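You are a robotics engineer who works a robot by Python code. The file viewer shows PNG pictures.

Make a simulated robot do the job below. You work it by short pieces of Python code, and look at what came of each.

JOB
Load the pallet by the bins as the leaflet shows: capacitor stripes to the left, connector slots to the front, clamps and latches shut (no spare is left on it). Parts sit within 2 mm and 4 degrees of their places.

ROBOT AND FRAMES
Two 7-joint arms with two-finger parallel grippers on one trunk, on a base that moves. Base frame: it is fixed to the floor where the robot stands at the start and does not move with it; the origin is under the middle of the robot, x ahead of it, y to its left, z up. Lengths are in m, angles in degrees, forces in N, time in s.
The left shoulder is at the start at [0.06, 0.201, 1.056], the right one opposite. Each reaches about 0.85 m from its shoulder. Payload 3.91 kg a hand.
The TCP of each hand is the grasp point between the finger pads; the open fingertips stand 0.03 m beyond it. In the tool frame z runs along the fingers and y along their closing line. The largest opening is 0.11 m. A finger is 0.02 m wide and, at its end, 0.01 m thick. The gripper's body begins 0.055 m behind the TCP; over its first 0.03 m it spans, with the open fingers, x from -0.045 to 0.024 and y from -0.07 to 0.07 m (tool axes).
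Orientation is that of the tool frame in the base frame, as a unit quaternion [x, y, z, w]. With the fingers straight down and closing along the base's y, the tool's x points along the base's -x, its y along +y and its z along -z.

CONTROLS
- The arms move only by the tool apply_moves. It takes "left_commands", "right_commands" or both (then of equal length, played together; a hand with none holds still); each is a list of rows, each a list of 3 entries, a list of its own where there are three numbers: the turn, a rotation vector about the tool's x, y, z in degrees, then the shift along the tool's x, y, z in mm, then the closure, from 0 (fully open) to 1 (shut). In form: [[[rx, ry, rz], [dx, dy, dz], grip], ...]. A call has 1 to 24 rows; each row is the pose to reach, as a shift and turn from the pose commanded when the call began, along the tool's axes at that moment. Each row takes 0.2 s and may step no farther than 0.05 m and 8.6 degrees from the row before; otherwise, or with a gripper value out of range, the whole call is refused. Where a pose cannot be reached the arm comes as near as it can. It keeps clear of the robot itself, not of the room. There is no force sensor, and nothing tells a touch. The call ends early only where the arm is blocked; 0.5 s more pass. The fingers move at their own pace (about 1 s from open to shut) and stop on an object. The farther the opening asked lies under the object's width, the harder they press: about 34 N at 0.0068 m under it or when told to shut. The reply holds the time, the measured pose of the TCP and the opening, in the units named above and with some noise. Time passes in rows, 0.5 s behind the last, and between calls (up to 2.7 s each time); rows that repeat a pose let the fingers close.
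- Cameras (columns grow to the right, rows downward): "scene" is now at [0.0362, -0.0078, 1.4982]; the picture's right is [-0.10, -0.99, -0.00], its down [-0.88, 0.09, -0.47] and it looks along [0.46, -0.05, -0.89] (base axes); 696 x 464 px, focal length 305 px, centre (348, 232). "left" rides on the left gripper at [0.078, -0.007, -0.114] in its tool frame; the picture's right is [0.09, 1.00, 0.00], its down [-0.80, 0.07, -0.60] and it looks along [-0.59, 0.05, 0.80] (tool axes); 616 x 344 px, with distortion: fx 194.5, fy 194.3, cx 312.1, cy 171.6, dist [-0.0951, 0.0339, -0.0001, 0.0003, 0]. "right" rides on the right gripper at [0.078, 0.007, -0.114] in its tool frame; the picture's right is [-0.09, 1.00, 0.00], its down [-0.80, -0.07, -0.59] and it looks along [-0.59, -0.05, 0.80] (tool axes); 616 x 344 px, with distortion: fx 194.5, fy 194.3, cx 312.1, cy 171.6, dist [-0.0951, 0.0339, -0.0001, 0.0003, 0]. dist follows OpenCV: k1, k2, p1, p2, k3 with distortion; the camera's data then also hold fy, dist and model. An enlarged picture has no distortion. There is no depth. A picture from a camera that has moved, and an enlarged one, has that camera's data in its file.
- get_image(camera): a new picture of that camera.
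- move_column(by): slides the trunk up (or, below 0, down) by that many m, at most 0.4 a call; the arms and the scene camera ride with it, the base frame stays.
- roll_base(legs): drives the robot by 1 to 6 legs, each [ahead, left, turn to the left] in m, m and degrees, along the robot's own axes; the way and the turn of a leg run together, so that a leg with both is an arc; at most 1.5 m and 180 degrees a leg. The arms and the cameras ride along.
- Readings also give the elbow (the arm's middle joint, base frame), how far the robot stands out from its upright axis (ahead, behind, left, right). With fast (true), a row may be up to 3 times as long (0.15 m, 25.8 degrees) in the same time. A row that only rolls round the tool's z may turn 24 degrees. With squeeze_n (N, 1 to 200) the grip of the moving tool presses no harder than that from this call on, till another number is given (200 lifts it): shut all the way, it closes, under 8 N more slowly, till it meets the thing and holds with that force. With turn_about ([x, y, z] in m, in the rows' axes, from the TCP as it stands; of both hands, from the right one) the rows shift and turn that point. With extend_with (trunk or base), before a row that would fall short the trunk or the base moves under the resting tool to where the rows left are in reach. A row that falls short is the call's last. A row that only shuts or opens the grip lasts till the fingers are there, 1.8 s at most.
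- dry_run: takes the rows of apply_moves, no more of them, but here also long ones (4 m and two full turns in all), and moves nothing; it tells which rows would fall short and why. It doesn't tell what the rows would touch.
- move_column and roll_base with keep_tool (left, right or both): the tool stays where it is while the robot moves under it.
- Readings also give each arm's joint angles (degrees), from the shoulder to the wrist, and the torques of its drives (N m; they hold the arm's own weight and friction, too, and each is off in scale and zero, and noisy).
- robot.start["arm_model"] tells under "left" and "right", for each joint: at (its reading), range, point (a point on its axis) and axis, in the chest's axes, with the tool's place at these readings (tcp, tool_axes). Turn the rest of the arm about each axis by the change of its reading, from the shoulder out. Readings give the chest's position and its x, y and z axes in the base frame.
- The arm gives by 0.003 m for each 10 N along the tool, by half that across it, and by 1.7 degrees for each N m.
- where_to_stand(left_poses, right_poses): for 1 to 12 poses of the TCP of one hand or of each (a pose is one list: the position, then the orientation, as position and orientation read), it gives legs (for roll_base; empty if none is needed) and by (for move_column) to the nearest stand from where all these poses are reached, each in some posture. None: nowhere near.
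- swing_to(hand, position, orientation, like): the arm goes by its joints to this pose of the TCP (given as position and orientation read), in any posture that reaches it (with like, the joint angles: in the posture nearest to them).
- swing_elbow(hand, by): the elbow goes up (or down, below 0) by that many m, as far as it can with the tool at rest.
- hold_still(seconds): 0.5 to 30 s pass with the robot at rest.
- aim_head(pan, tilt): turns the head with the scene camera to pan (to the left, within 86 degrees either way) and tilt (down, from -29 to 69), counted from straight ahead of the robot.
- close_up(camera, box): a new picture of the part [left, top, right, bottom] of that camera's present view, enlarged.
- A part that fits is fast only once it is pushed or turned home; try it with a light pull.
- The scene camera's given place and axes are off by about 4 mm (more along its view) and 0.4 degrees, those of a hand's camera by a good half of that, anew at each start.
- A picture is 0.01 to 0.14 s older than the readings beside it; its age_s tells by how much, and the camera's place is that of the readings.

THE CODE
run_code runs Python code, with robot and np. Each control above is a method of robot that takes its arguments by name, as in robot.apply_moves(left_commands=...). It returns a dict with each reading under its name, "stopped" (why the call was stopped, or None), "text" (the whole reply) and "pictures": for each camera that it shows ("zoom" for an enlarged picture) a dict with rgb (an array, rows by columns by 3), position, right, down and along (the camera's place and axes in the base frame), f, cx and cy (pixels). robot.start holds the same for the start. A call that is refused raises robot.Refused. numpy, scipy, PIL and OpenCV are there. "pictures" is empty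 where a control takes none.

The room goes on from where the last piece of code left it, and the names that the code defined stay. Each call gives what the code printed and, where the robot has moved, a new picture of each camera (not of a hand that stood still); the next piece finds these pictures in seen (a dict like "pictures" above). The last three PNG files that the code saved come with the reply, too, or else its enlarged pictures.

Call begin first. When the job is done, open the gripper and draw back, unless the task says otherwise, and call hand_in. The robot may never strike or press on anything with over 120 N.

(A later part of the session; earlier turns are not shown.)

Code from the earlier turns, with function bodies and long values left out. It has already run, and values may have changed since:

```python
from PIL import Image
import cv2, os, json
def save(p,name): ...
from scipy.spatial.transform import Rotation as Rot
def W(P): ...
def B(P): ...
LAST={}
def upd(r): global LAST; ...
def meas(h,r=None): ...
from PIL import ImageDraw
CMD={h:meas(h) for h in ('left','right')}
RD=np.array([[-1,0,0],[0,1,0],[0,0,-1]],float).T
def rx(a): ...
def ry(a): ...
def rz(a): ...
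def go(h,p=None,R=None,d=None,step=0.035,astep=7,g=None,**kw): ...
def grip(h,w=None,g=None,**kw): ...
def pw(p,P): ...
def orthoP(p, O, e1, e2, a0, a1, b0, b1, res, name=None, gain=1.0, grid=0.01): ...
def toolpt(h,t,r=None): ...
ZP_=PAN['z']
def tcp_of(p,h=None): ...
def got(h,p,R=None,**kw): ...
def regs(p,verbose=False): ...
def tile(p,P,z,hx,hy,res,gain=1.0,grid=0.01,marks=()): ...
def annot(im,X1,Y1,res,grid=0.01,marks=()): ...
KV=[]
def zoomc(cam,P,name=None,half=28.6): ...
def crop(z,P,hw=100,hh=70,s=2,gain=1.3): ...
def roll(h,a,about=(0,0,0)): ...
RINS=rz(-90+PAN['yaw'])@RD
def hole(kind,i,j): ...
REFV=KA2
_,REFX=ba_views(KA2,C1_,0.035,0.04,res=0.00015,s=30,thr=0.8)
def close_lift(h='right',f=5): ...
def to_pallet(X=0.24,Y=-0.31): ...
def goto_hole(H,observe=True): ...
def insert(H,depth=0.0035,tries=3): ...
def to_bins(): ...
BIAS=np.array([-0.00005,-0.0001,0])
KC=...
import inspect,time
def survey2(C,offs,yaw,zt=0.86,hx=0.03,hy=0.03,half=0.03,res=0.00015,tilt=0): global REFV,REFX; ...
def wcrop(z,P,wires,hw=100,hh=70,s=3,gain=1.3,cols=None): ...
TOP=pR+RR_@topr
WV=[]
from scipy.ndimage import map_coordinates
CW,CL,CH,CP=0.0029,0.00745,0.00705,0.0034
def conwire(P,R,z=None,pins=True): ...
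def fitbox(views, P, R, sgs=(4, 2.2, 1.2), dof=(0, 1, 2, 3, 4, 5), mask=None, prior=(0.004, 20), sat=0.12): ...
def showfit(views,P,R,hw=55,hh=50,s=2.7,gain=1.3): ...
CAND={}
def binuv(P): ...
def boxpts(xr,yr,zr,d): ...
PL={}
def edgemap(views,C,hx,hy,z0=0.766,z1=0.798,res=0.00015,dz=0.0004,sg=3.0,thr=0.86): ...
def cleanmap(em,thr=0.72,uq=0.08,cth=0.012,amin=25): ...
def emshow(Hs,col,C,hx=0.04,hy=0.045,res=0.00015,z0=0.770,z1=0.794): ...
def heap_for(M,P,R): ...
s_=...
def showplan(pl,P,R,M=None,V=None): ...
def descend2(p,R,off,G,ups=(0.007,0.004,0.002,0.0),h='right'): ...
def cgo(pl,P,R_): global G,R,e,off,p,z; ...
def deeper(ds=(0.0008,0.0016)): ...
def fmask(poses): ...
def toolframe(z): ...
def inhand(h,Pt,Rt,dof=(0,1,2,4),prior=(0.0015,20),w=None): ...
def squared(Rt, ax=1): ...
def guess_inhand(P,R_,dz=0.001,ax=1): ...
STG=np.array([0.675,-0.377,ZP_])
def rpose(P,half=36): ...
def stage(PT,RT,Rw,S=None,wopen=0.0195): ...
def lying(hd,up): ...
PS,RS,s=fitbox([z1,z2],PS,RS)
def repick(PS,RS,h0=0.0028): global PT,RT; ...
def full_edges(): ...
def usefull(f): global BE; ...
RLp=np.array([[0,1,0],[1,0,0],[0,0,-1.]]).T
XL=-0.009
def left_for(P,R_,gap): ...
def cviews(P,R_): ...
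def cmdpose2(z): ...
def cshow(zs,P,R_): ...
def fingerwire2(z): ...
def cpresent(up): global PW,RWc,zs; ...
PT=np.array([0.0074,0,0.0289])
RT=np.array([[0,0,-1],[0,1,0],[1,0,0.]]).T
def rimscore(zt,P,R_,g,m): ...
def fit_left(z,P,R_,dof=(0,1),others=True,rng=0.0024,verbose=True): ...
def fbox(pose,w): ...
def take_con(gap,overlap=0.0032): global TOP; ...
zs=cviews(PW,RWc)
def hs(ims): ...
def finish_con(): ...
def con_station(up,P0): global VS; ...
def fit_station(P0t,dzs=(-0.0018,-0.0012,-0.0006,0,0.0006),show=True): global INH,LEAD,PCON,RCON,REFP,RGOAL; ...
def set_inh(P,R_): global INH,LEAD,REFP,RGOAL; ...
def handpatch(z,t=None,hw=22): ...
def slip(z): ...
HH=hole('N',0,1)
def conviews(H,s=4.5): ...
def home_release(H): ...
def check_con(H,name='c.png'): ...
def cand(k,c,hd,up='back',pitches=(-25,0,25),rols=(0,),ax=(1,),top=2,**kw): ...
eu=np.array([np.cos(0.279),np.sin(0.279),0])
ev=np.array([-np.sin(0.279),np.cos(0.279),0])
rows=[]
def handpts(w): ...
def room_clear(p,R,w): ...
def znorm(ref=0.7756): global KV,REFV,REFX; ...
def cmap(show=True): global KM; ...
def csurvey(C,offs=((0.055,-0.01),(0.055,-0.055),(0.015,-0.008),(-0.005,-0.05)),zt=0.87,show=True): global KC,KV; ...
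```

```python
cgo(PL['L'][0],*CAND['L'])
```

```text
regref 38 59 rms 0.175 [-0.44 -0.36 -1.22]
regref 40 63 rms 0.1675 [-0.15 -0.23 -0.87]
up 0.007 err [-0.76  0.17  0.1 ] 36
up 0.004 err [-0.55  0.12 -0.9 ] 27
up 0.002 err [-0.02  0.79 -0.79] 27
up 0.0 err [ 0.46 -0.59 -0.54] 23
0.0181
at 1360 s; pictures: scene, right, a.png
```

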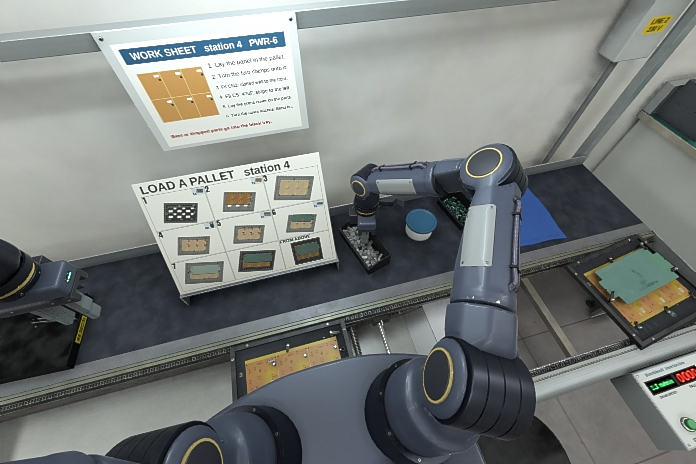

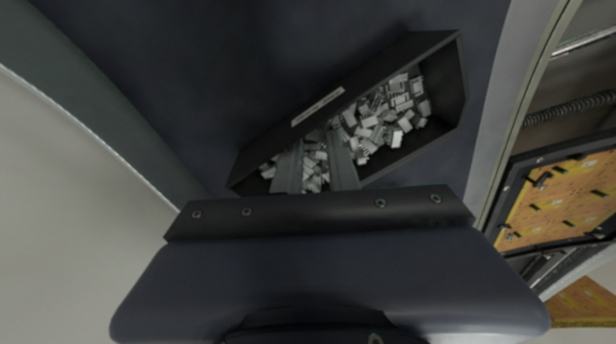

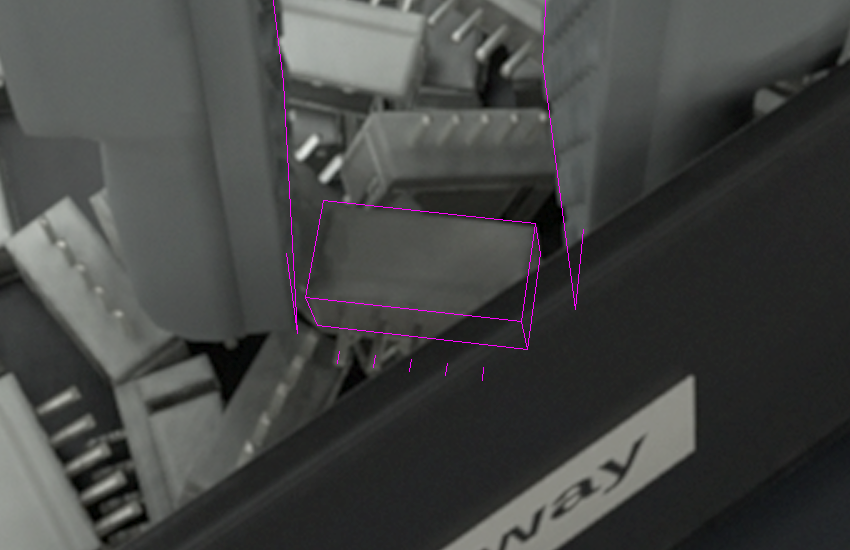

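```python
def carry(k,ax=1):
    global PT,RT
    w=LAST['right_width']; ok=(0.0135<w<0.0153) if ax==1 else (0.0043<w<0.0063)
    if not ok: raise RuntimeError('width %s'%w)
    g0=guess_inhand(*CAND[k],ax=ax); to_pallet(); usefull(False)
    yaw=90 if g0[1][0,2]<0 else -90
    go('right',STG+[0,-0.04,0.16],rz(yaw)@RD); go('right',STG+[0,0,0.075])
    c=g0[0]+g0[1]@[0,0,CH/2]; z=toolframe(zoomc('right',toolpt('right',c))); m=fmask([(np.zeros(3),np.eye(3),LAST['right_width']+0.0006)]); rs=[]
    for dx in (-0.0016,-0.0008,0,0.0008,0.0016):
        for a in (-12,0,12):
            R_=ry(a)@g0[1]; rs.append(fitbox([z],c+[dx,0,0]-R_@[0,0,CH/2],R_,dof=(0,1,2,4),mask=m,prior=(0.001,25),sgs=(3.5,2)))
    PT,RT,s=max(rs,key=lambda r:r[2]); print('in hand centre',((PT+RT@[0,0,CH/2])*1000).round(2),RT.T.round(2).tolist(),round(s,3),'guess',(c*1000).round(1))
    save(showfit([z],PT,RT,110,75,2.5),'b.png')
deeper((0.0008,)); z=close_lift(); carry('L')
```

```text
deeper 0.0008 [ 0.34 -0.48 -0.82]
w 0.0145 0.0145
0.0145
base [ 0.2484 -0.3136 -0.2   ] None
in hand centre [ 7.83 -0.1  29.31] [[0.52, 0.0, -0.86], [0.0, -1.0, 0.0], [-0.86, 0.0, -0.52]] 0.581 guess [ 7.   0.  29.5]
at 1376 s; pictures: scene, right, left, a.png, b.png
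```

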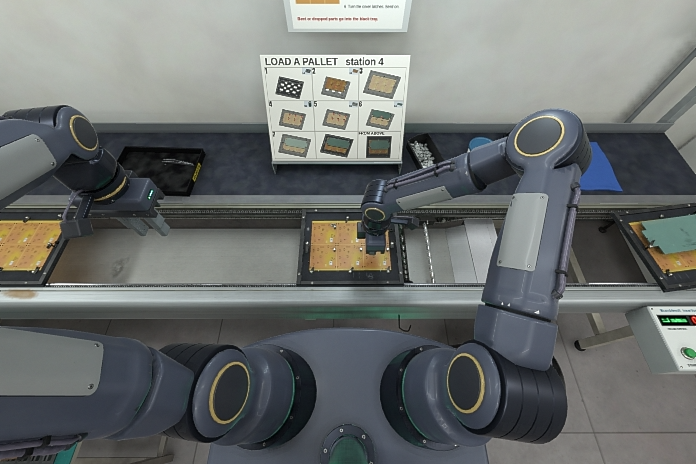

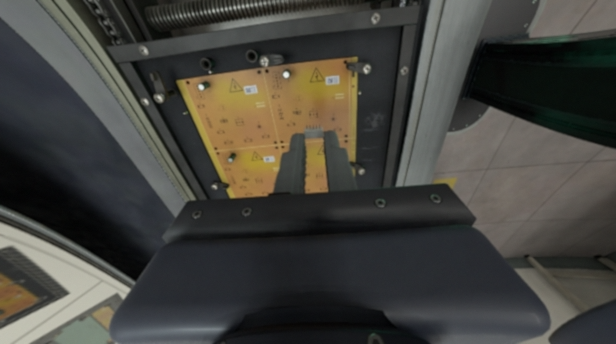

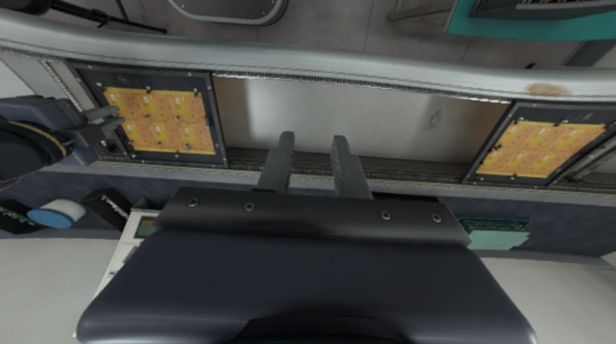

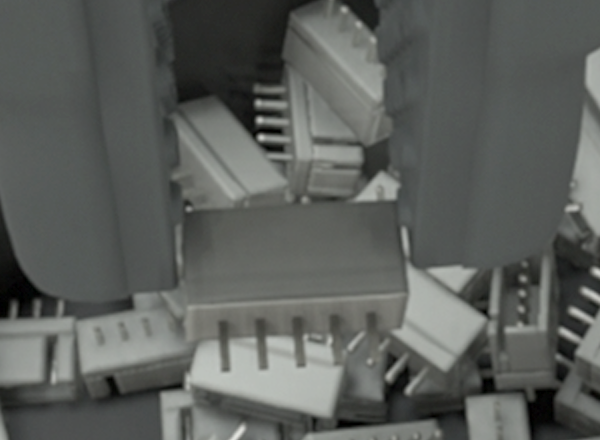

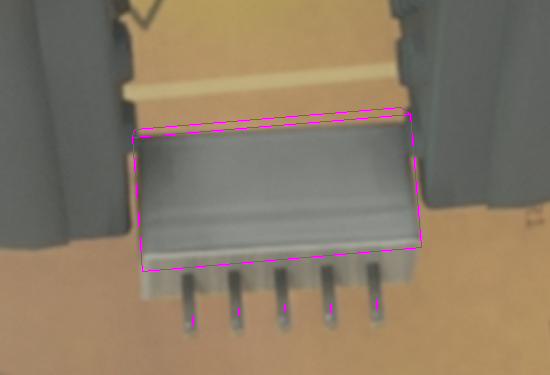

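```python
def gradims(z,sg):
    key=('g2',sg)
    if key not in z:
        f=z['rgb'].astype(np.float32); out=[]
        for g in (np.log(f.mean(-1)+15),0.8*(np.log(f[...,0]+20)-np.log(f[...,2]+20))):
            g=cv2.GaussianBlur(g,(0,0),sg); out+=[cv2.Sobel(g,cv2.CV_32F,1,0,ksize=3)/8*sg*2.5,cv2.Sobel(g,cv2.CV_32F,0,1,ksize=3)/8*sg*2.5]
        z[key]=out
    return z[key]
s2_=s_.replace("for z,pts,nr,wt,(gx,gy) in data:","for z,pts,nr,wt,(gx,gy,hx,hy) in data:").replace("g=np.abs(map_coordinates(gx,co,order=1)*nr[:,0]+map_coordinates(gy,co,order=1)*nr[:,1])","g=np.hypot(map_coordinates(gx,co,order=1)*nr[:,0]+map_coordinates(gy,co,order=1)*nr[:,1],map_coordinates(hx,co,order=1)*nr[:,0]+map_coordinates(hy,co,order=1)*nr[:,1])")
assert s2_!=s_; exec(s2_)
def fit_inhand(g0):
    global PT,RT
    c=g0[0]+g0[1]@[0,0,CH/2]; z=toolframe(zoomc('right',toolpt('right',c))); m=fmask([(np.zeros(3),np.eye(3),LAST['right_width']+0.0006)]); rs=[]
    for dx in (-0.0016,-0.0008,0,0.0008,0.0016):
        for a in (-10,0,10):
            R_=ry(a)@g0[1]; rs.append(fitbox([z],c+[dx,0,0]-R_@[0,0,CH/2],R_,dof=(0,1,2,4),mask=m,prior=(0.001,25),sgs=(3.5,2)))
    PT,RT,s=max(rs,key=lambda r:r[2]-0.03*(np.degrees(Rot.from_matrix(r[1]@g0[1].T).magnitude())/15)**2); print('in hand centre',((PT+RT@[0,0,CH/2])*1000).round(2),RT.T.round(2).tolist(),round(s,3),'guess',(c*1000).round(1))
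    save(showfit([z],PT,RT,110,75,2.5),'b.png')
def carry(k,ax=1):
    w=LAST['right_width']; ok=(0.0135<w<0.0153) if ax==1 else (0.0043<w<0.0063)
    if not ok: raise RuntimeError('width %s'%w)
    g0=guess_inhand(*CAND[k],ax=ax); to_pallet(); usefull(False)
    yaw=90 if g0[1][0,2]<0 else -90
    go('right',STG+[0,-0.04,0.16],rz(yaw)@RD); go('right',STG+[0,0,0.075]); fit_inhand(g0)
fit_inhand(guess_inhand(*CAND['L']))
```

```text
in hand centre [ 8.88  0.08 29.69] [[0.11, 0.0, -0.99], [0.0, -1.0, -0.0], [-0.99, 0.0, -0.11]] 0.662 guess [ 7.   0.  29.5]
at 1376 s; pictures: b.png
```

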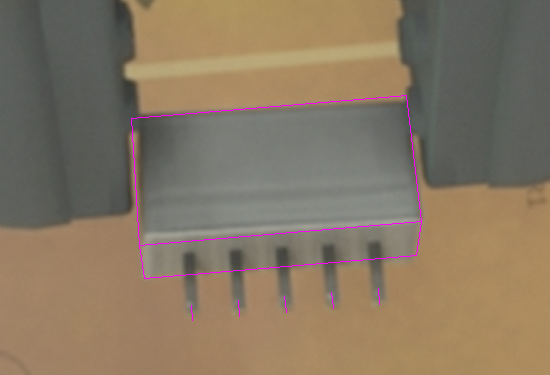

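```python
def restage(up):
    global PS,RS,PT,RT
    Rw=lying(-90,up); Rh=Rw@RT.T; yaw90=Rh[1,0]<0
    PS,RS=stage(PT,RT,Rw); c=PS+RS@[0,0,CH/2]; V=[]; usefull(False)
    if yaw90:
        go('right',c+[0,0.03,0.075],rz(90)@RD); upd(robot.hold_still(seconds=0.5)); V.append(regs(zoomc('right',c,half=36))); roll('right',90); roll('right',90)
    go('right',c+[0,-0.02,0.065],rz(-90)@RD); upd(robot.hold_still(seconds=0.5)); V.append(regs(zoomc('right',c,half=36)))
    PS[2]=ZP_+CW
    PS,RS,s=max([fitbox(V,PS+[a,b,0],RS,dof=(0,1,5)) for a in (-0.001,0.001) for b in (-0.002,-0.001,0,0.001,0.002)],key=lambda r:r[2])
    print('staged',(PS+RS@[0,0,CH/2]-[0,0,ZP_]).round(4),RS[:,2].round(3),round(s,3)); save(showfit(V,PS,RS,60,50,3),'b.png')
    if s<0.6: raise RuntimeError('poor fit')
def repick(h0=0.0028):
    global PT,RT
    x=RS[:,2].copy(); x[2]=0; x/=np.linalg.norm(x); zt_=np.array([0,0,-1.]); Rh=np.array([x,np.cross(zt_,x),zt_]).T
    pg=PS+x*(h0-0.010); pg[2]=ZP_+0.0315; c=PS+RS@[0,0,CH/2]
    grip('right',0.019,squeeze_n=30); rpose(c); got('right',pg+[0,0,0.012],Rh,step=0.01); rpose(c)
    got('right',pg+[0,0,0.003],Rh,step=0.004); rpose(c); got('right',pg,Rh,step=0.002)
    for it in range(6):
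        pt,Rt,z=rpose(c); e=pt-pg
        if abs(e@x)<0.00035 and abs(e[2])<0.0007 and np.linalg.norm(e)<0.001: break
        go('right',d=-0.6*e)
    grip('right',0.0,squeeze_n=5); upd(robot.hold_still(seconds=0.5)); w=LAST['right_width']; pt,Rt,z=rpose(c)
    P_,R_,s=fitbox([z],PS,RS,dof=(0,1,5),mask=fmask([(pt,Rt,0.0148)]),sgs=(3,2)); PT=Rt.T@(P_-pt); RT=squared(Rt.T@R_); print('w',w,'origin in hand',(PT*1000).round(2),round(s,2))
    if not 0.0135<w<0.0153: raise RuntimeError('grip')
    go('right',d=[0,0,0.01],step=0.004); go('right',d=[0,0,0.04]); usefull(True)
restage('back'); repick(); cpresent('back')
PLt,_,zl_=fit_left(zs[0],np.array([XL-0.0005,-0.0004,0.0345+CH]),RLp)
```

```text
lowest fingertip above panel 0.0
0.01 [1.66 0.66 8.85] 8
0.003 [ 0.02 -0.55  3.28] 7
0.0012 [-0.07  0.06  1.57] 7
0.0002 [-0.25  0.52  1.11] 7
staged [ 0.6747 -0.3766  0.0029] [0.01 1.   0.  ] 0.764
w 0.0141 origin in hand [ 6.58 -0.1  28.22] 0.77
[31.9, 57.3, 49.4, 103.9, -27.8, 33.8, -156.4] [28.6, 55.8, 42.6, 106.0, -19.1, 28.3, 106.0]
left: top centre [-8.52  0.16 34.5 ] [0. 0. 0.] 1.01 0.42
at 1413 s; pictures: scene, right, left, b.png, a.png
```

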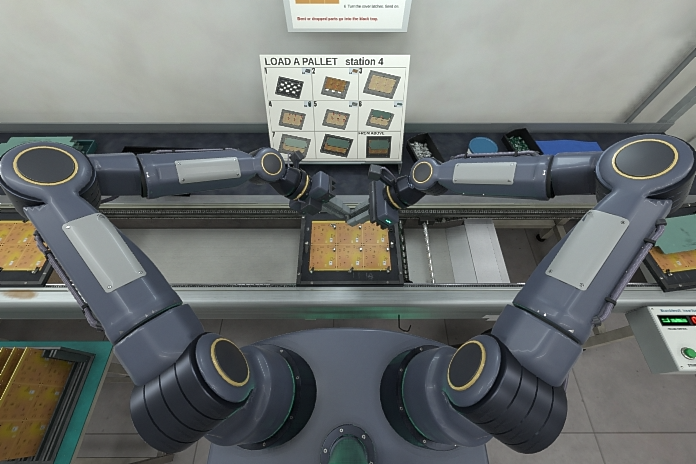

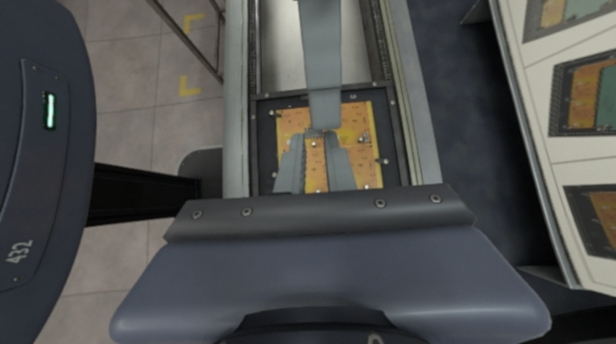

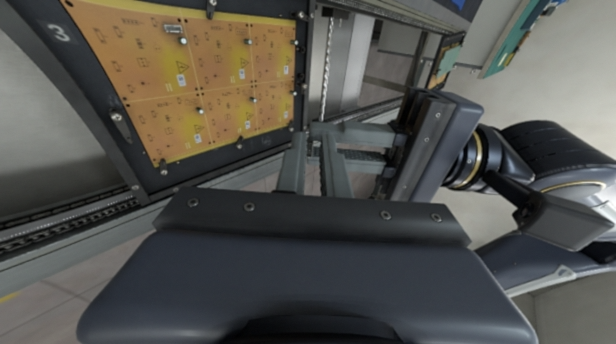

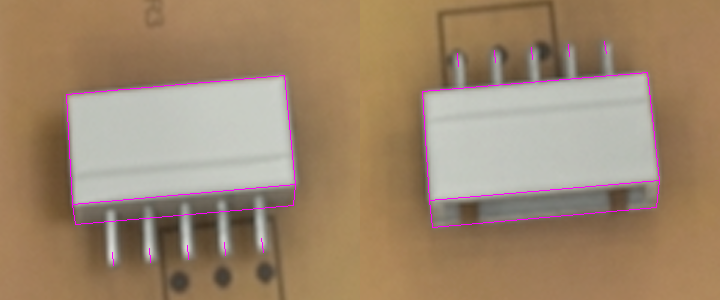

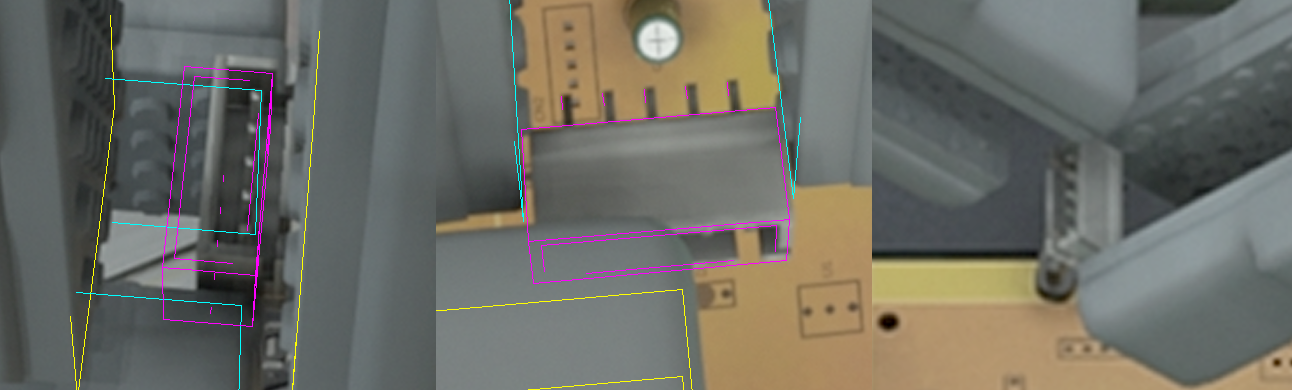

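```python
def finger_edge(z):
    # sideways place of the left finger's far edge, in the connector's length axis, as the right camera sees it
    zt=toolframe(z); f=z['rgb'].astype(np.float32); g=cv2.GaussianBlur(np.log(f[...,0]+20)-np.log(f[...,2]+20),(0,0),1.0)
    sg=RT[1,1]; ys=np.arange(-0.006,0.005,0.00005); top=PT+RT@[0,0,CH]; out=[]
    for dx in np.arange(0.012,0.022,0.001):
        Q=np.c_[0*ys+top[0]+dx,PT[1]+sg*ys,0*ys+top[2]-0.013]; uv=pw(zt,Q); a=map_coordinates(g,[uv[:,1],uv[:,0]],order=1); d=-(a[6:]-a[:-6]); out.append(ys[3+d.argmax()])
    return np.median(out),np.std(out)
EDGE0={'back':None,'front':None}
def gap_now(up,z0=0.0345):
    P_,_,zl_=fit_left(zs[0],np.array([XL-0.0005,-0.001,z0+CH]),RLp,rng=0.003); ye,sd=finger_edge(zs[1]); print('edge',round(ye*1000,2),round(sd*1000,2))
    return P_,ye,zl_
P_,ye,zl_=gap_now('back'); save(showfit([zl_],P_,RLp,60,80,2.5),'a.png')
```

```text
left: top centre [-9.71 -2.35 34.5 ] [0. 0. 0.] 2.44 0.69
edge -0.85 0.02
at 1413 s; pictures: a.png
```

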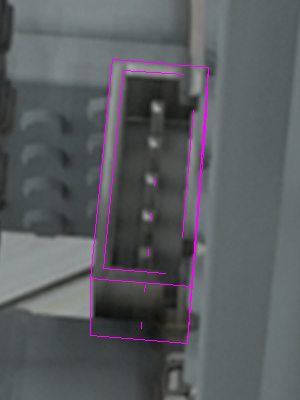

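```python
def take_con(P_,z0,gap,overlap=0.003):
    global TOP
    TOP=PW+RWc@[0,0,CH]; zt_=0.0305+gap; P_=P_+np.array([-0.59,0.05,1])*(zt_-z0)
    for zg in (0.032,0.0305-overlap):
        p0,R0=CMD['left']; d=np.array([P_[0]-XL,P_[1]+0.00015,0])*(0.9 if zg>0.03 else 0.6); go('left',p0+R0@d); go('left',p0+R0@(d+[0,0,zt_-zg]),step=0.002); zt_=zg; upd(robot.hold_still(seconds=0.5))
        P_,_,zl_=fit_left(zoomc('left',TOP),np.array([XL,-0.00015,zt_+CH]),RLp,rng=0.0026)
        if zg>0.03 and abs(P_[1])>0.002: raise RuntimeError('off centre')
    for it in range(3):
        if abs(P_[1]+0.00015)<0.0005: break
        p0,R0=CMD['left']; go('left',p0+R0[:,1]*(P_[1]+0.00015)*0.7); P_,_,zl_=fit_left(zoomc('left',TOP),np.array([P_[0],-0.00015,zt_+CH]),RLp,rng=0.0022)
    zh=zoomc('scene',TOP,half=25); save(hs([showfit([zl_],P_,RLp,60,75,2.4),crop(zh,TOP,90,75,2.4,gain=1.6)]),'b.png')
    return P_
PLt=take_con(P_,0.0345,0.003); finish_con(); con_station('back',PLt); fit_station(PLt,dzs=(-0.0012,-0.0006,0,0.0006,0.0012))
```

```text
left: top centre [-9.2  -0.53 32.  ] [0. 0. 0.] 2.32 0.66
left: top centre [-7.62 -0.2  27.5 ] [0. 0. 0.] 2.0 0.62
left w 0.0
Traceback (most recent call last):
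  File "code188", line 14, in <module>
    PLt=take_con(P_,0.0345,0.003); finish_con(); con_station('back',PLt); fit_station(PLt,dzs=(-0.0012,-0.0006,0,0.0006,0.0012))
                                   ~~~~~~~~~~^^
  File "code174", line 4, in finish_con
    if not 0.0042<w<0.0063: raise RuntimeError('no grip')
                            ^^^^^^^^^^^^^^^^^^^^^^^^^^^^^
RuntimeError: no grip
at 1419 s; pictures: scene, left, b.png
```

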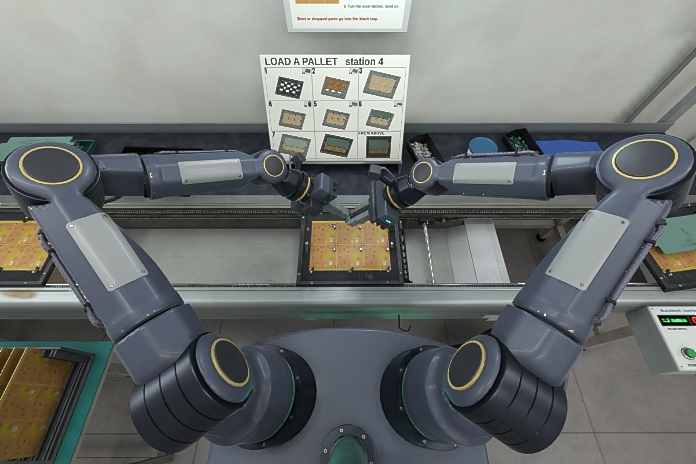

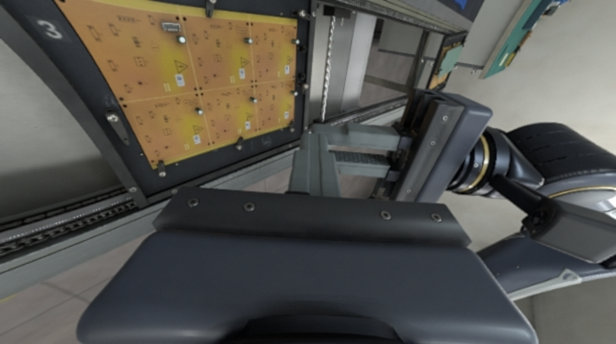

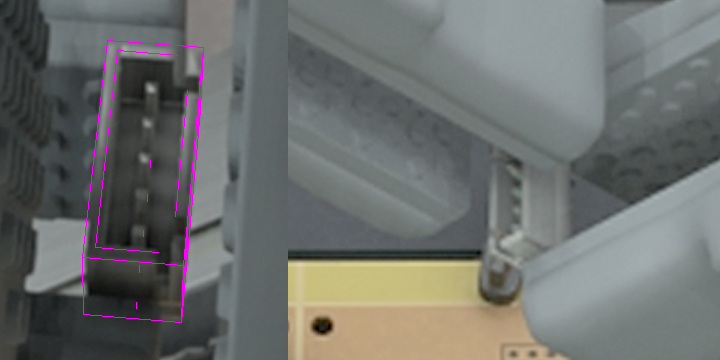

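```python
print(LAST['right_width'],(meas('left')[0]-CMD['left'][0])*1000,(meas('right')[0]-CMD['right'][0])*1000)
zh=zoomc('scene',TOP,half=25); zr=zoomc('right',TOP); a=hs([crop(zr,TOP,110,80,2.4),crop(zh,TOP,100,80,2.4,gain=1.6)])
p0,R0=CMD['left']; go('left',p0-R0[:,2]*0.005,step=0.002); grip('left',0.0105,squeeze_n=30); upd(robot.hold_still(seconds=0.5))
zs=cviews(PW,RWc); b=cshow(zs,PW,RWc); save(a,'a.png'); save(b,'b.png'); print(LAST['right_width'])
```

```text
0.0142 [ 0.2337 -3.125   0.0643] [ 1.7194  0.2305 -2.2046]
0.0142
at 1421 s; pictures: scene, left, a.png, b.png
```

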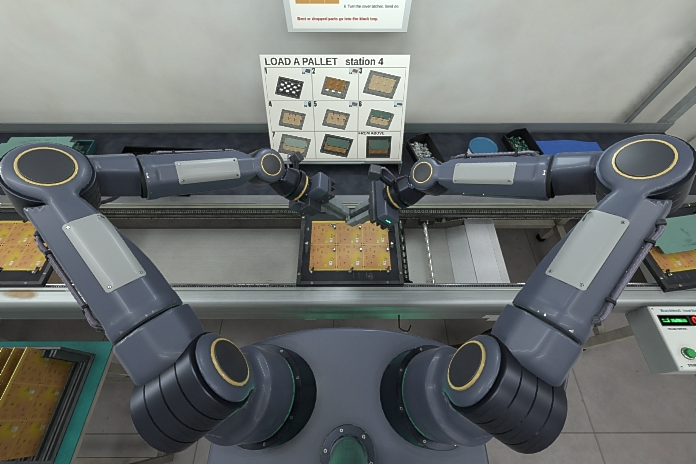

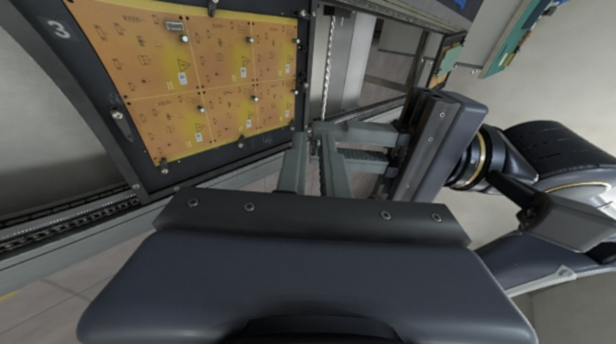

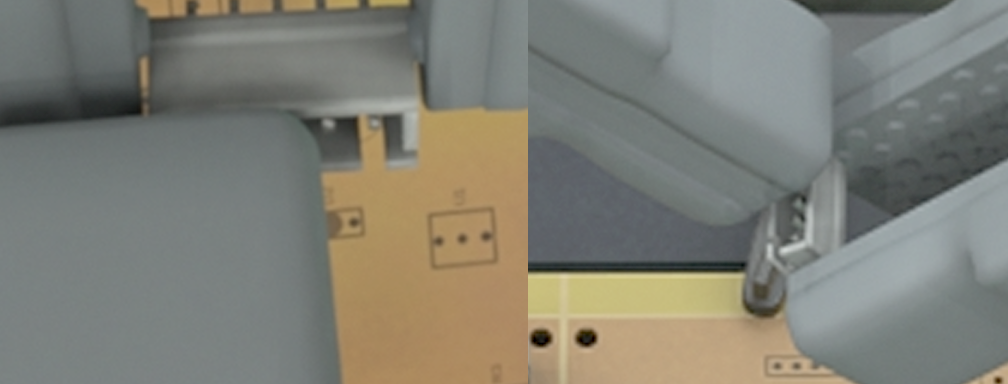

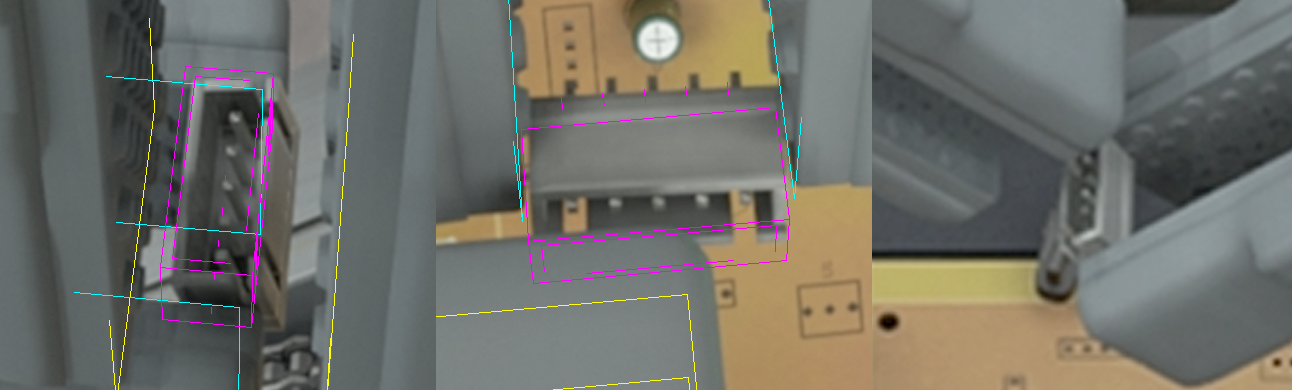

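```python
def left_away(up='back'):
    p0,R0=CMD['left']; go('left',p0-R0[:,2]*0.02,step=0.006); go('left',p0-R0[:,2]*0.10)
    if up=='back': go('left',[0.70,-0.16,1.04],rx(-45)@rz(-135)@RD)
    go('left',[0.68,-0.08,1.06],RINS)
left_away()
go('right',STG+[0,-0.02,0.12],rz(-90)@RD); go('right',STG+[0,0,0.075])
usefull(True); R0=ry(20)@RT; fit_inhand((PT+RT@[0,0,CH/2]+[-0.0012,0,0]-R0@[0,0,CH/2],R0))
```

```text
in hand centre [ 8.27 -0.15 28.35] [[-0.14, 0.0, -0.99], [0.0, 1.0, 0.0], [0.99, -0.0, -0.14]] 0.727 guess [ 8.9 -0.1 28.2]
at 1431 s; pictures: scene, right, left, b.png
```

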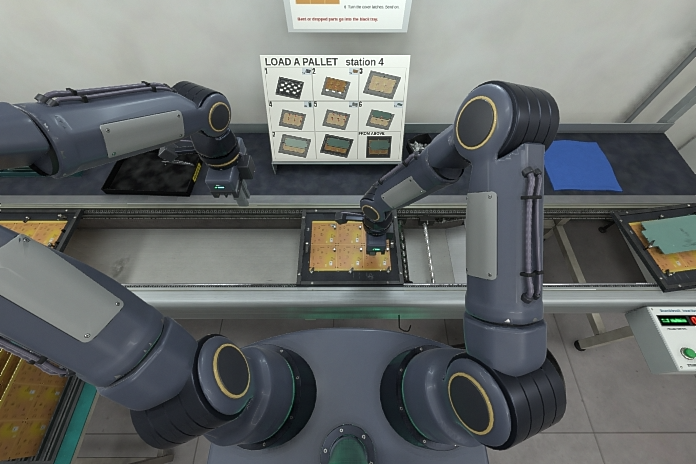

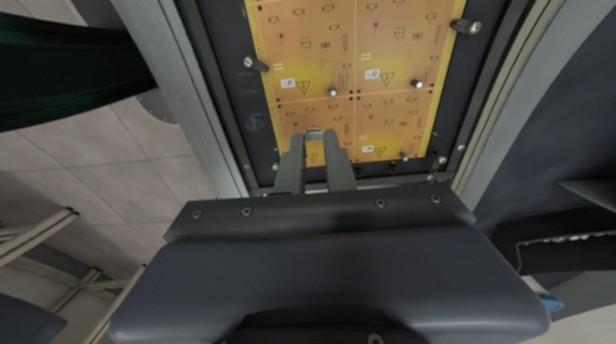

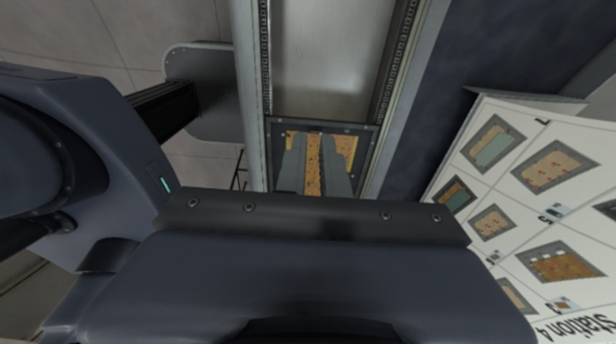

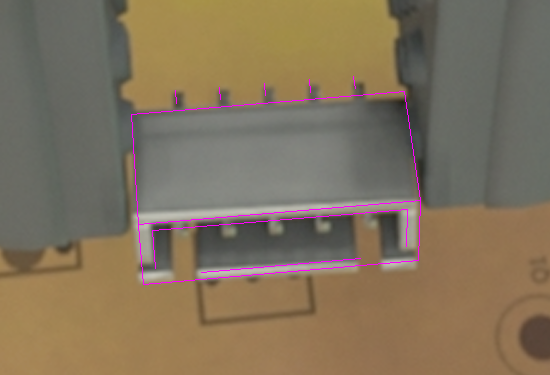

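```python
def tip_overlap(z,yoff,show=False):
    # how far the left fingertips reach over the connector's top, from the near finger's outline in the right camera
    zt=toolframe(z); f=cv2.GaussianBlur(np.log(z['rgb'].astype(np.float32)+20),(0,0),0.8); sg=RT[1,1]; top=PT+RT@[0,0,CH]
    zr=top[2]-(LAST['left_width']/2+0.0072-sg*yoff); xs=np.arange(top[0]+0.014,top[0]-0.008,-0.00005); pr=[]
    for y in np.arange(0.0025,0.0066,0.0004):
        uv=pw(zt,np.c_[xs,0*xs+sg*y,0*xs+zr]); pr.append([map_coordinates(f[...,k],[uv[:,1],uv[:,0]],order=1) for k in range(3)])
    pr=np.array(pr); d=np.linalg.norm(np.median(pr[...,6:]-pr[...,:-6],0),axis=0); xm=xs[3:-3]
    pk=[i for i in range(4,len(d)-4) if d[i]>0.10 and d[i]==d[i-4:i+5].max()]
    if not pk: return None,None
    x=xm[pk[0]]; return top[0]-x,np.array([[x,sg*0.002,zr],[x,sg*0.007,zr]])
def measure_take(ov):
    c=PW+RWc@[0,0,CH]; zl=zoomc('left',c); zr=zoomc('right',c)
    P_,_,zl_=fit_left(zl,np.array([XL-0.0005,-0.0006,0.0305-ov+CH]),RLp,rng=0.003,verbose=False); o,ln=tip_overlap(zr,P_[1])
    if o is None: raise RuntimeError('no tip edge')
    P_=P_+np.array([-0.6,0.05,1])*(ov-o); print('overlap %.2f (expected %.2f) x %.2f y %.2f'%(o*1000,ov*1000,P_[0]*1000,P_[1]*1000))
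    zt=toolframe(zr); return o,P_,hs([showfit([zl_],P_,RLp,50,70,2.3),wcrop(zt,PT+RT@[0,0,CH/2],conwire(PT,RT,zt)+[ln],85,70,2.3,cols=[(255,0,255)]*len(conwire(PT,RT,zt))+[(255,255,0)])])
restage('back'); repick(); cpresent('back')
o,P_,im=measure_take(-0.005); save(im,'a.png')
```

```text
lowest fingertip above panel 0.5
0.01 [0.04 0.82 9.41] 6
0.003 [0.69 0.12 3.27] 6
0.0012 [ 0.29 -0.6   1.15] 5
0.0002 [-0.28 -0.36 -0.13] 5
staged [ 0.6747 -0.378   0.0029] [0.047 0.999 0.   ] 0.776
w 0.0144 origin in hand [ 6.79 -0.15 28.84] 0.77
[34.2, 59.7, 53.2, 103.9, -34.3, 35.3, -151.4] [28.7, 55.4, 42.3, 106.1, -18.5, 28.4, 105.2]
overlap -5.55 (expected -5.00) x -10.33 y -0.36
at 1458 s; pictures: scene, right, left, b.png, a.png
```

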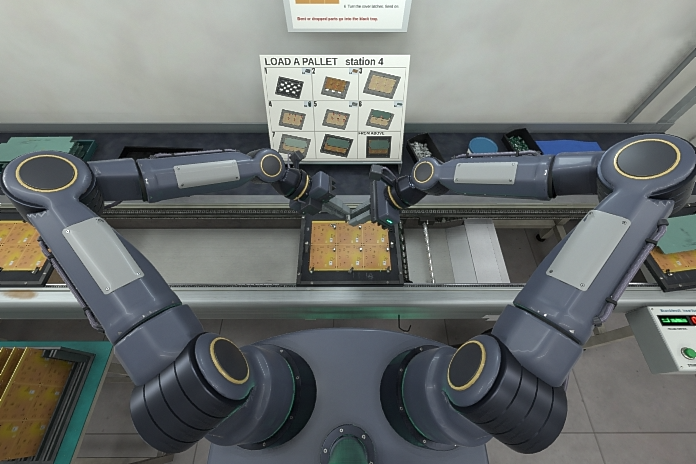

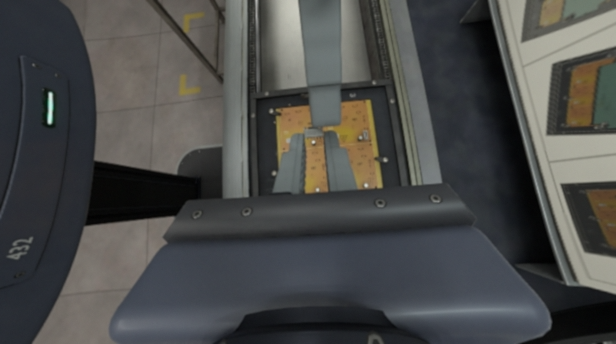

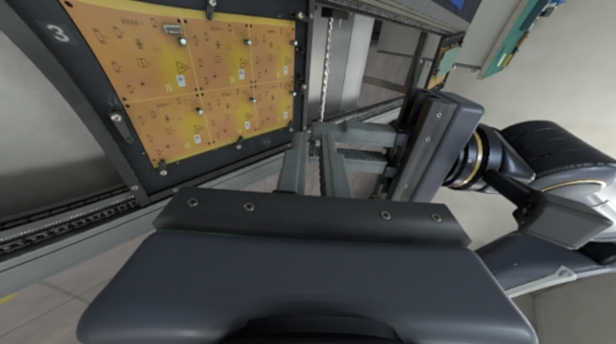

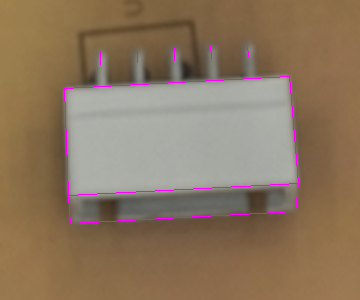

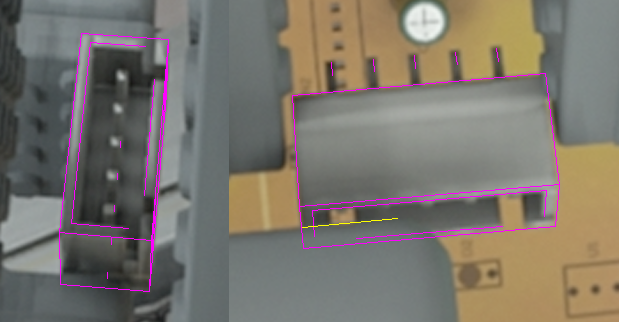

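```python
def take_con(o,P_):
    tgt=min(0.0038,PT[0]+CH-0.0104); ok=False
    for it in range(9):
        goal=-0.001 if o<-0.0025 else tgt
        dz=goal-o; dx=P_[0]+0.0093; dy=P_[1]+0.00015
        if goal==tgt and -0.0007<dz<0.0004 and abs(dy)<0.00045 and abs(dx)<0.001: ok=True; break
        if o<0 and goal==tgt and abs(dy)>0.001: dz=0
        g=0.7 if o>0.001 else 0.9
        p0,R0=CMD['left']; d=np.array([dx*0.6,dy*g,dz*g]); go('left',p0+R0@d,step=0.002); upd(robot.hold_still(seconds=0.5))
        o,P_,im=measure_take(o+d[2])
    save(im,'b.png')
    if not ok: raise RuntimeError('not lined up')
    return P_
PLt=take_con(o,P_)
```

```text
overlap -1.50 (expected -1.45) x -9.27 y -0.86
overlap 2.35 (expected 2.95) x -9.52 y -0.09
overlap 3.30 (expected 3.12) x -8.62 y 0.38
overlap 4.50 (expected 3.40) x -9.16 y 0.19
overlap 3.00 (expected 3.76) x -9.47 y -0.73
overlap 4.00 (expected 3.31) x -9.16 y -0.25
at 1465 s; pictures: scene, left, b.png
```

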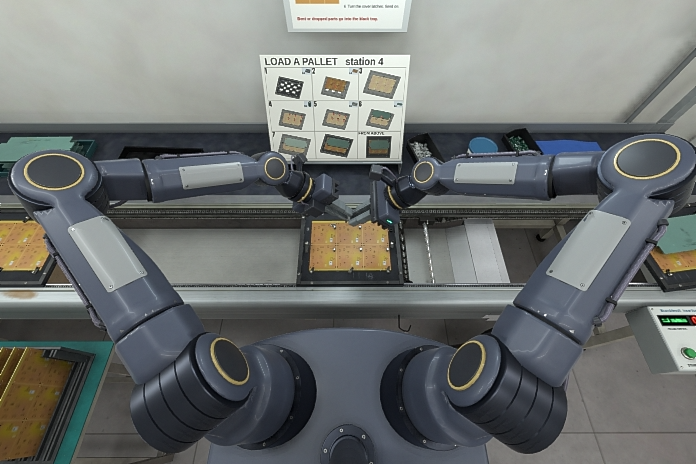

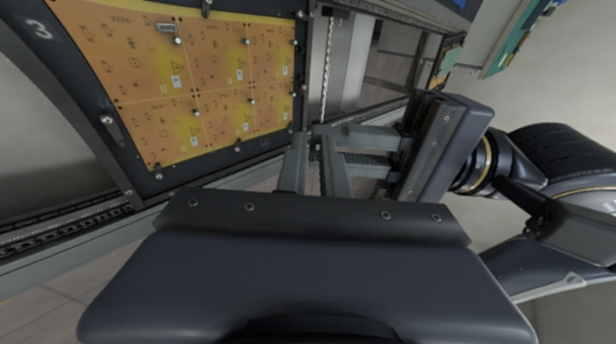

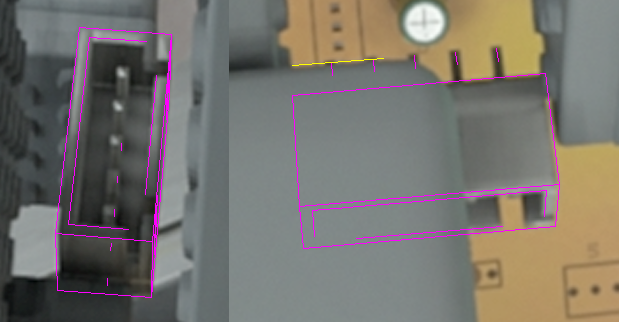

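```python
finish_con(); con_station('back',PLt); fit_station(PLt,dzs=(-0.0012,-0.0006,0,0.0006,0.0012)); print(PLt*1000)
```

```text
left w 0.0055
0.0051
reg 8 0.023 [ 0.07 -0.64 -0.76] [-0.01 -0.04  0.17]
reg 19 0.015 [-1.25  0.25  0.19] [-0.03 -0.12 -0.02]
left: top centre [-9.25  0.35 26.5 ] [0. 0. 0.] 1.76 0.67
[np.float64(0.702), np.float64(0.723), np.float64(0.726), np.float64(0.713), np.float64(0.684)]
origin [-9.23  0.25 33.35] rot [ 2.13 -0.19  1.96]
[-9.1633 -0.2532 33.55  ]
at 1488 s; pictures: scene, right, left, a.png
```

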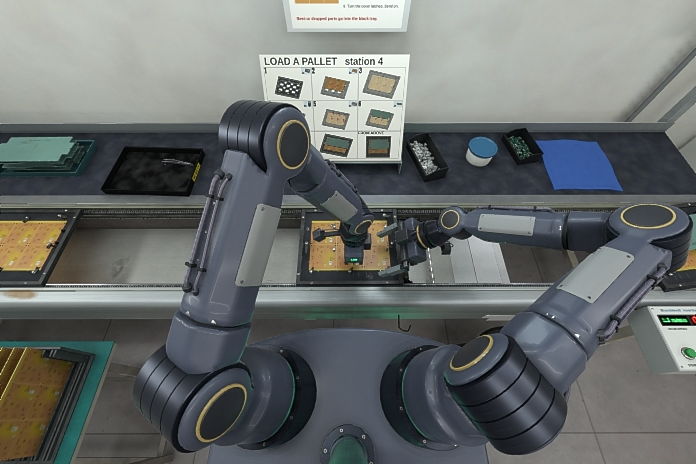

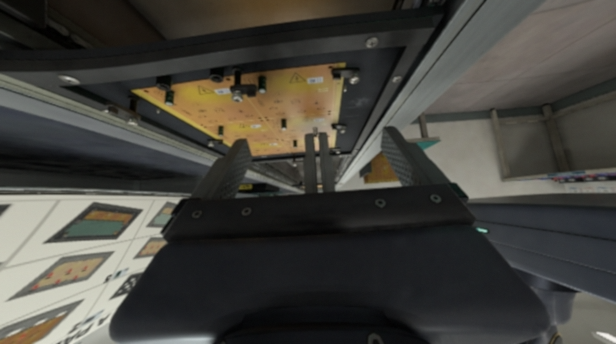

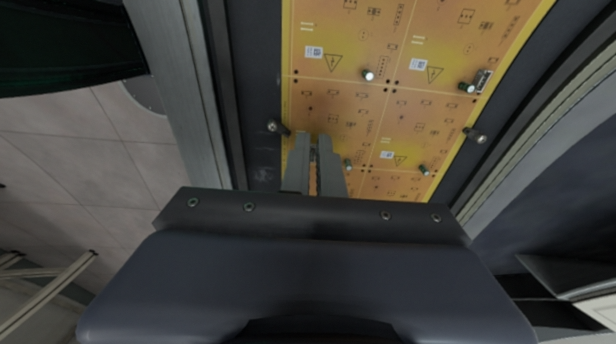

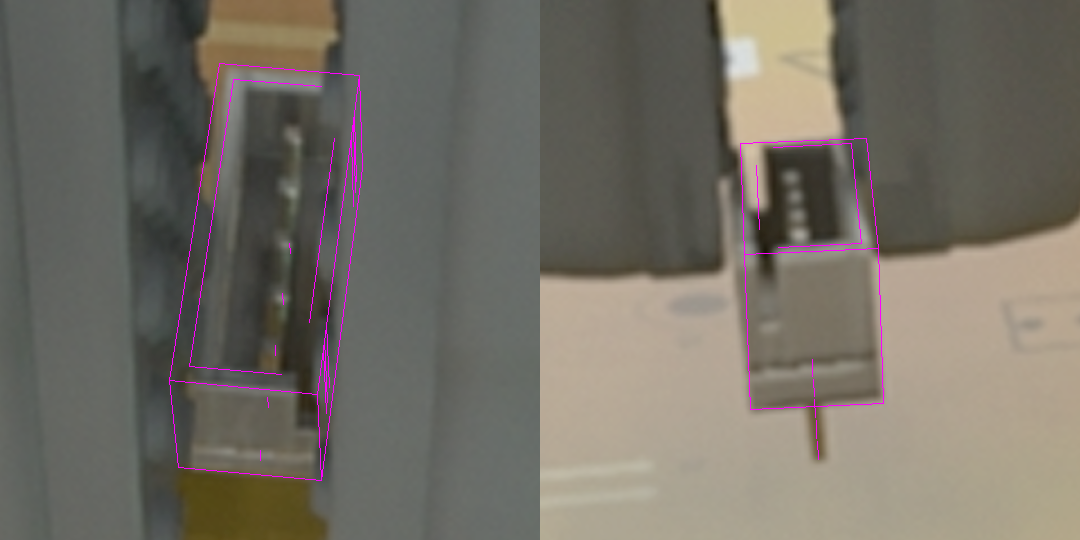

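```python
def fit_station(P0t,dzs=(-0.0008,0,0.0008),show=True):
    global PCON,RCON
    pt,Rt=tcp_of(VS[0]); m=fmask([(pt,Rt,0.0052)])
    P1,_,_=fit_left(VS[0],P0t*[1,0,1],RLp,others=False,rng=0.0012,verbose=False); P1[1]=-0.0001
    rs=[fitbox(VS,pt+Rt@(P1+np.array([-0.6*dz,0,dz])),Rt@RLp,dof=(1,2,3),mask=m,sgs=(2.5,1.5),prior=(0.001,4)) for dz in dzs]
    P,R_,s=max(rs,key=lambda r:r[2]); gs=[]
    for z in VS:
        g=np.log(z['rgb'].astype(np.float32).mean(-1)+15); gs.append(cv2.GaussianBlur(g,(0,0),1.2)-cv2.GaussianBlur(g,(0,0),3.5))
    def val(k,Q): uv=pw(VS[k],Q); return map_coordinates(gs[k],[uv[:,1],uv[:,0]],order=1)
    dots=np.array([[0,k*0.0025,0.0065] for k in range(-2,3)]); pin=np.array([[0,-0.005,-h_] for h_ in (0.0018,0.0023,0.0028)])
    def sc(dx,a):
        R2=rz(a)@R_; P2=P+[dx,0,0]; return val(0,P2+dots[:4]@R2.T).sum()+0.5*val(1,P2+dots[1:]@R2.T).sum()-0.7*val(1,P2+pin@R2.T).sum()
    s2,dx,a=max((sc(dx,a)-0.004*a*a,dx,a) for dx in np.arange(-0.0006,0.00061,0.00003) for a in np.arange(-2.5,2.51,0.2))
    print('edge score',round(s,2),'pins',round(s2,2),round(dx*1000,2),round(a,1)); PCON,RCON=P+[dx,0,0],rz(a)@R_; set_inh(PCON,RCON)
    if show: save(hs([wcrop(z,PCON+[0,0,CH/2],conwire(PCON,RCON,z)+[[PCON+RCON@d_,PCON+RCON@(d_+[0,0.0004,0])] for d_ in dots],60,60,4) for z in VS]),'a.png')
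fit_station(PLt)
```

```text
edge score 0.72 pins 1.32 -0.0 0.5
origin [-9.31 -0.1  33.35] rot [ 0.  -0.4 -0.5]
at 1488 s; pictures: a.png
```

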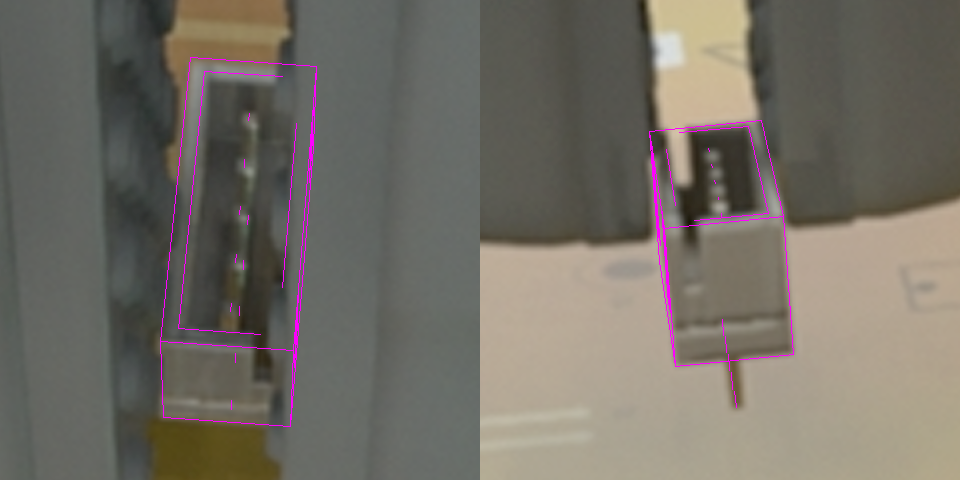

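```python
def place_con(i,j):
    global HH
    HH=hole('N',i,j); goto_hole(HH); ok=insert(HH+BIAS,depth=0.0034)
    if not ok: save(conviews(HH),'a.png'); raise RuntimeError('not seated')
    home_release(HH); check_con(HH)
place_con(0,0)
```

```text
0 [-0.02  0.15  5.38] [-0.  -0.2 -0.1] 7
1 [0.24 0.02 0.89] [-0.1 -0.2 -0.1] 5
   [-0.07 -0.02  0.29] pre -0.1 slip [ 0.01 -0.02  0.99]
   [-0.1   0.17  0.04] pre 0.16 slip [ 0.01 -0.02  1.  ]
   [ 0.18  0.25 -0.82] pre -0.21 slip [0.01 0.   0.99]
   [ 0.16 -0.3  -1.68] pre -0.27 slip [ 0.02 -0.02  0.99]
   [-0.3  -0.04 -2.54] pre -0.33 slip [-0.01 -0.    0.98]
   [-0.26  0.04 -3.08] pre -0.07 slip [ 0.03 -0.02  0.98]
   [ 0.25 -0.29 -3.15] pre 0.66 slip [ 0.01 -0.03  0.98]
seated
home [-0.23 -0.04 -3.2 ] [-0.01 -0.02  0.99]
home [ 0.26 -0.03 -3.26] [-0.03 -0.01  0.98]
seated: offset [ 0.16 -0.41 -0.05] rot [-1.5  0.4 -0.2] 0.72
at 1507 s; pictures: scene, right, left, c.png
```

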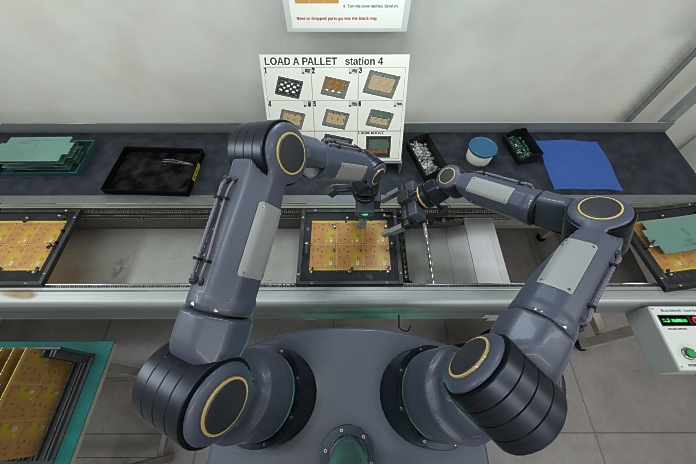

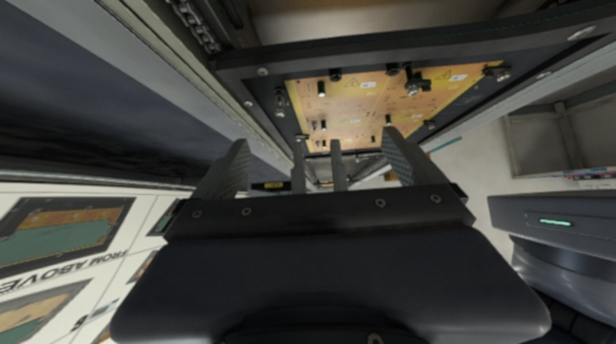

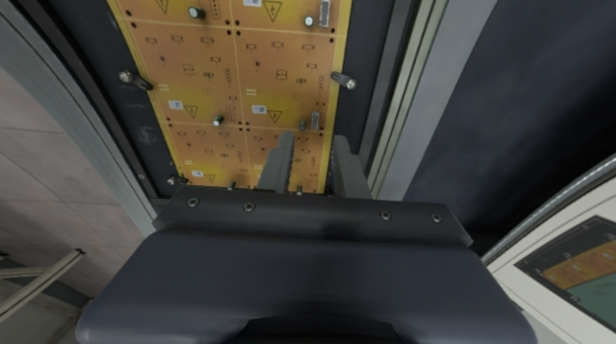

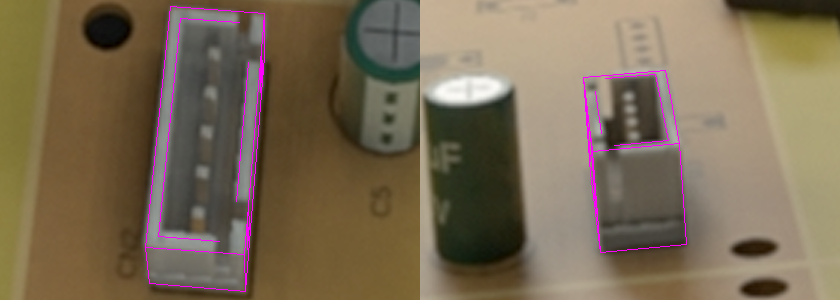

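```python
def back_to_bin(C,**kw):
    to_bins(); upd(robot.aim_head(pan=-15,tilt=55)); go('right',[0.99,-0.62,0.98],RD); go('right',[1.05,-0.61,0.92],RD); usefull(False); csurvey(C,**kw)
back_to_bin([0.999,-0.583],offs=((0.05,-0.005),(0.05,-0.05),(0.015,-0.005),(-0.005,-0.045)))
im=cand('H',[0.9985,-0.566,0.789],-20,pitches=(-20,0,20),rols=(0,),sws=(-16,-8,0,8,16),camhd=(60,300),top=3)
save(im,'b.png')
```

```text
base [ 0.5228 -0.3824  0.3   ] None
tracks 244 131 [244. 234. 236. 182.] med err mm 0.14323112354881165 shifts [0.5096 0.4958 0.1024 0.8752]
131 [0.7761 0.7773 0.7803 0.7874 0.7908]
scale 1.0085
H [ 0.9959 -0.5667  0.7906] [[-0.03, 0.0, 1.0], [0.24, 0.97, 0.0], [-0.97, 0.24, -0.03]] 0.699
   -3.83 th=-20.0 tw=0.0 sw=-8.0 tx=10.0 tz=27.5 A=13.0 cl=2.0 wall=-5.0 room=11.7 camhd=166.0 w=18.0
   -3.93 th=-20.0 tw=10.0 sw=-8.0 tx=6.0 tz=27.0 A=30.3 cl=2.7 wall=-6.0 room=8.7 camhd=166.0 w=18.5
   -4.13 th=-10.0 tw=10.0 sw=-8.0 tx=5.0 tz=27.5 A=31.6 cl=2.1 wall=-6.2 room=8.5 camhd=166.0 w=18.5
at 1534 s; pictures: scene, right, left, a.png, b.png
```

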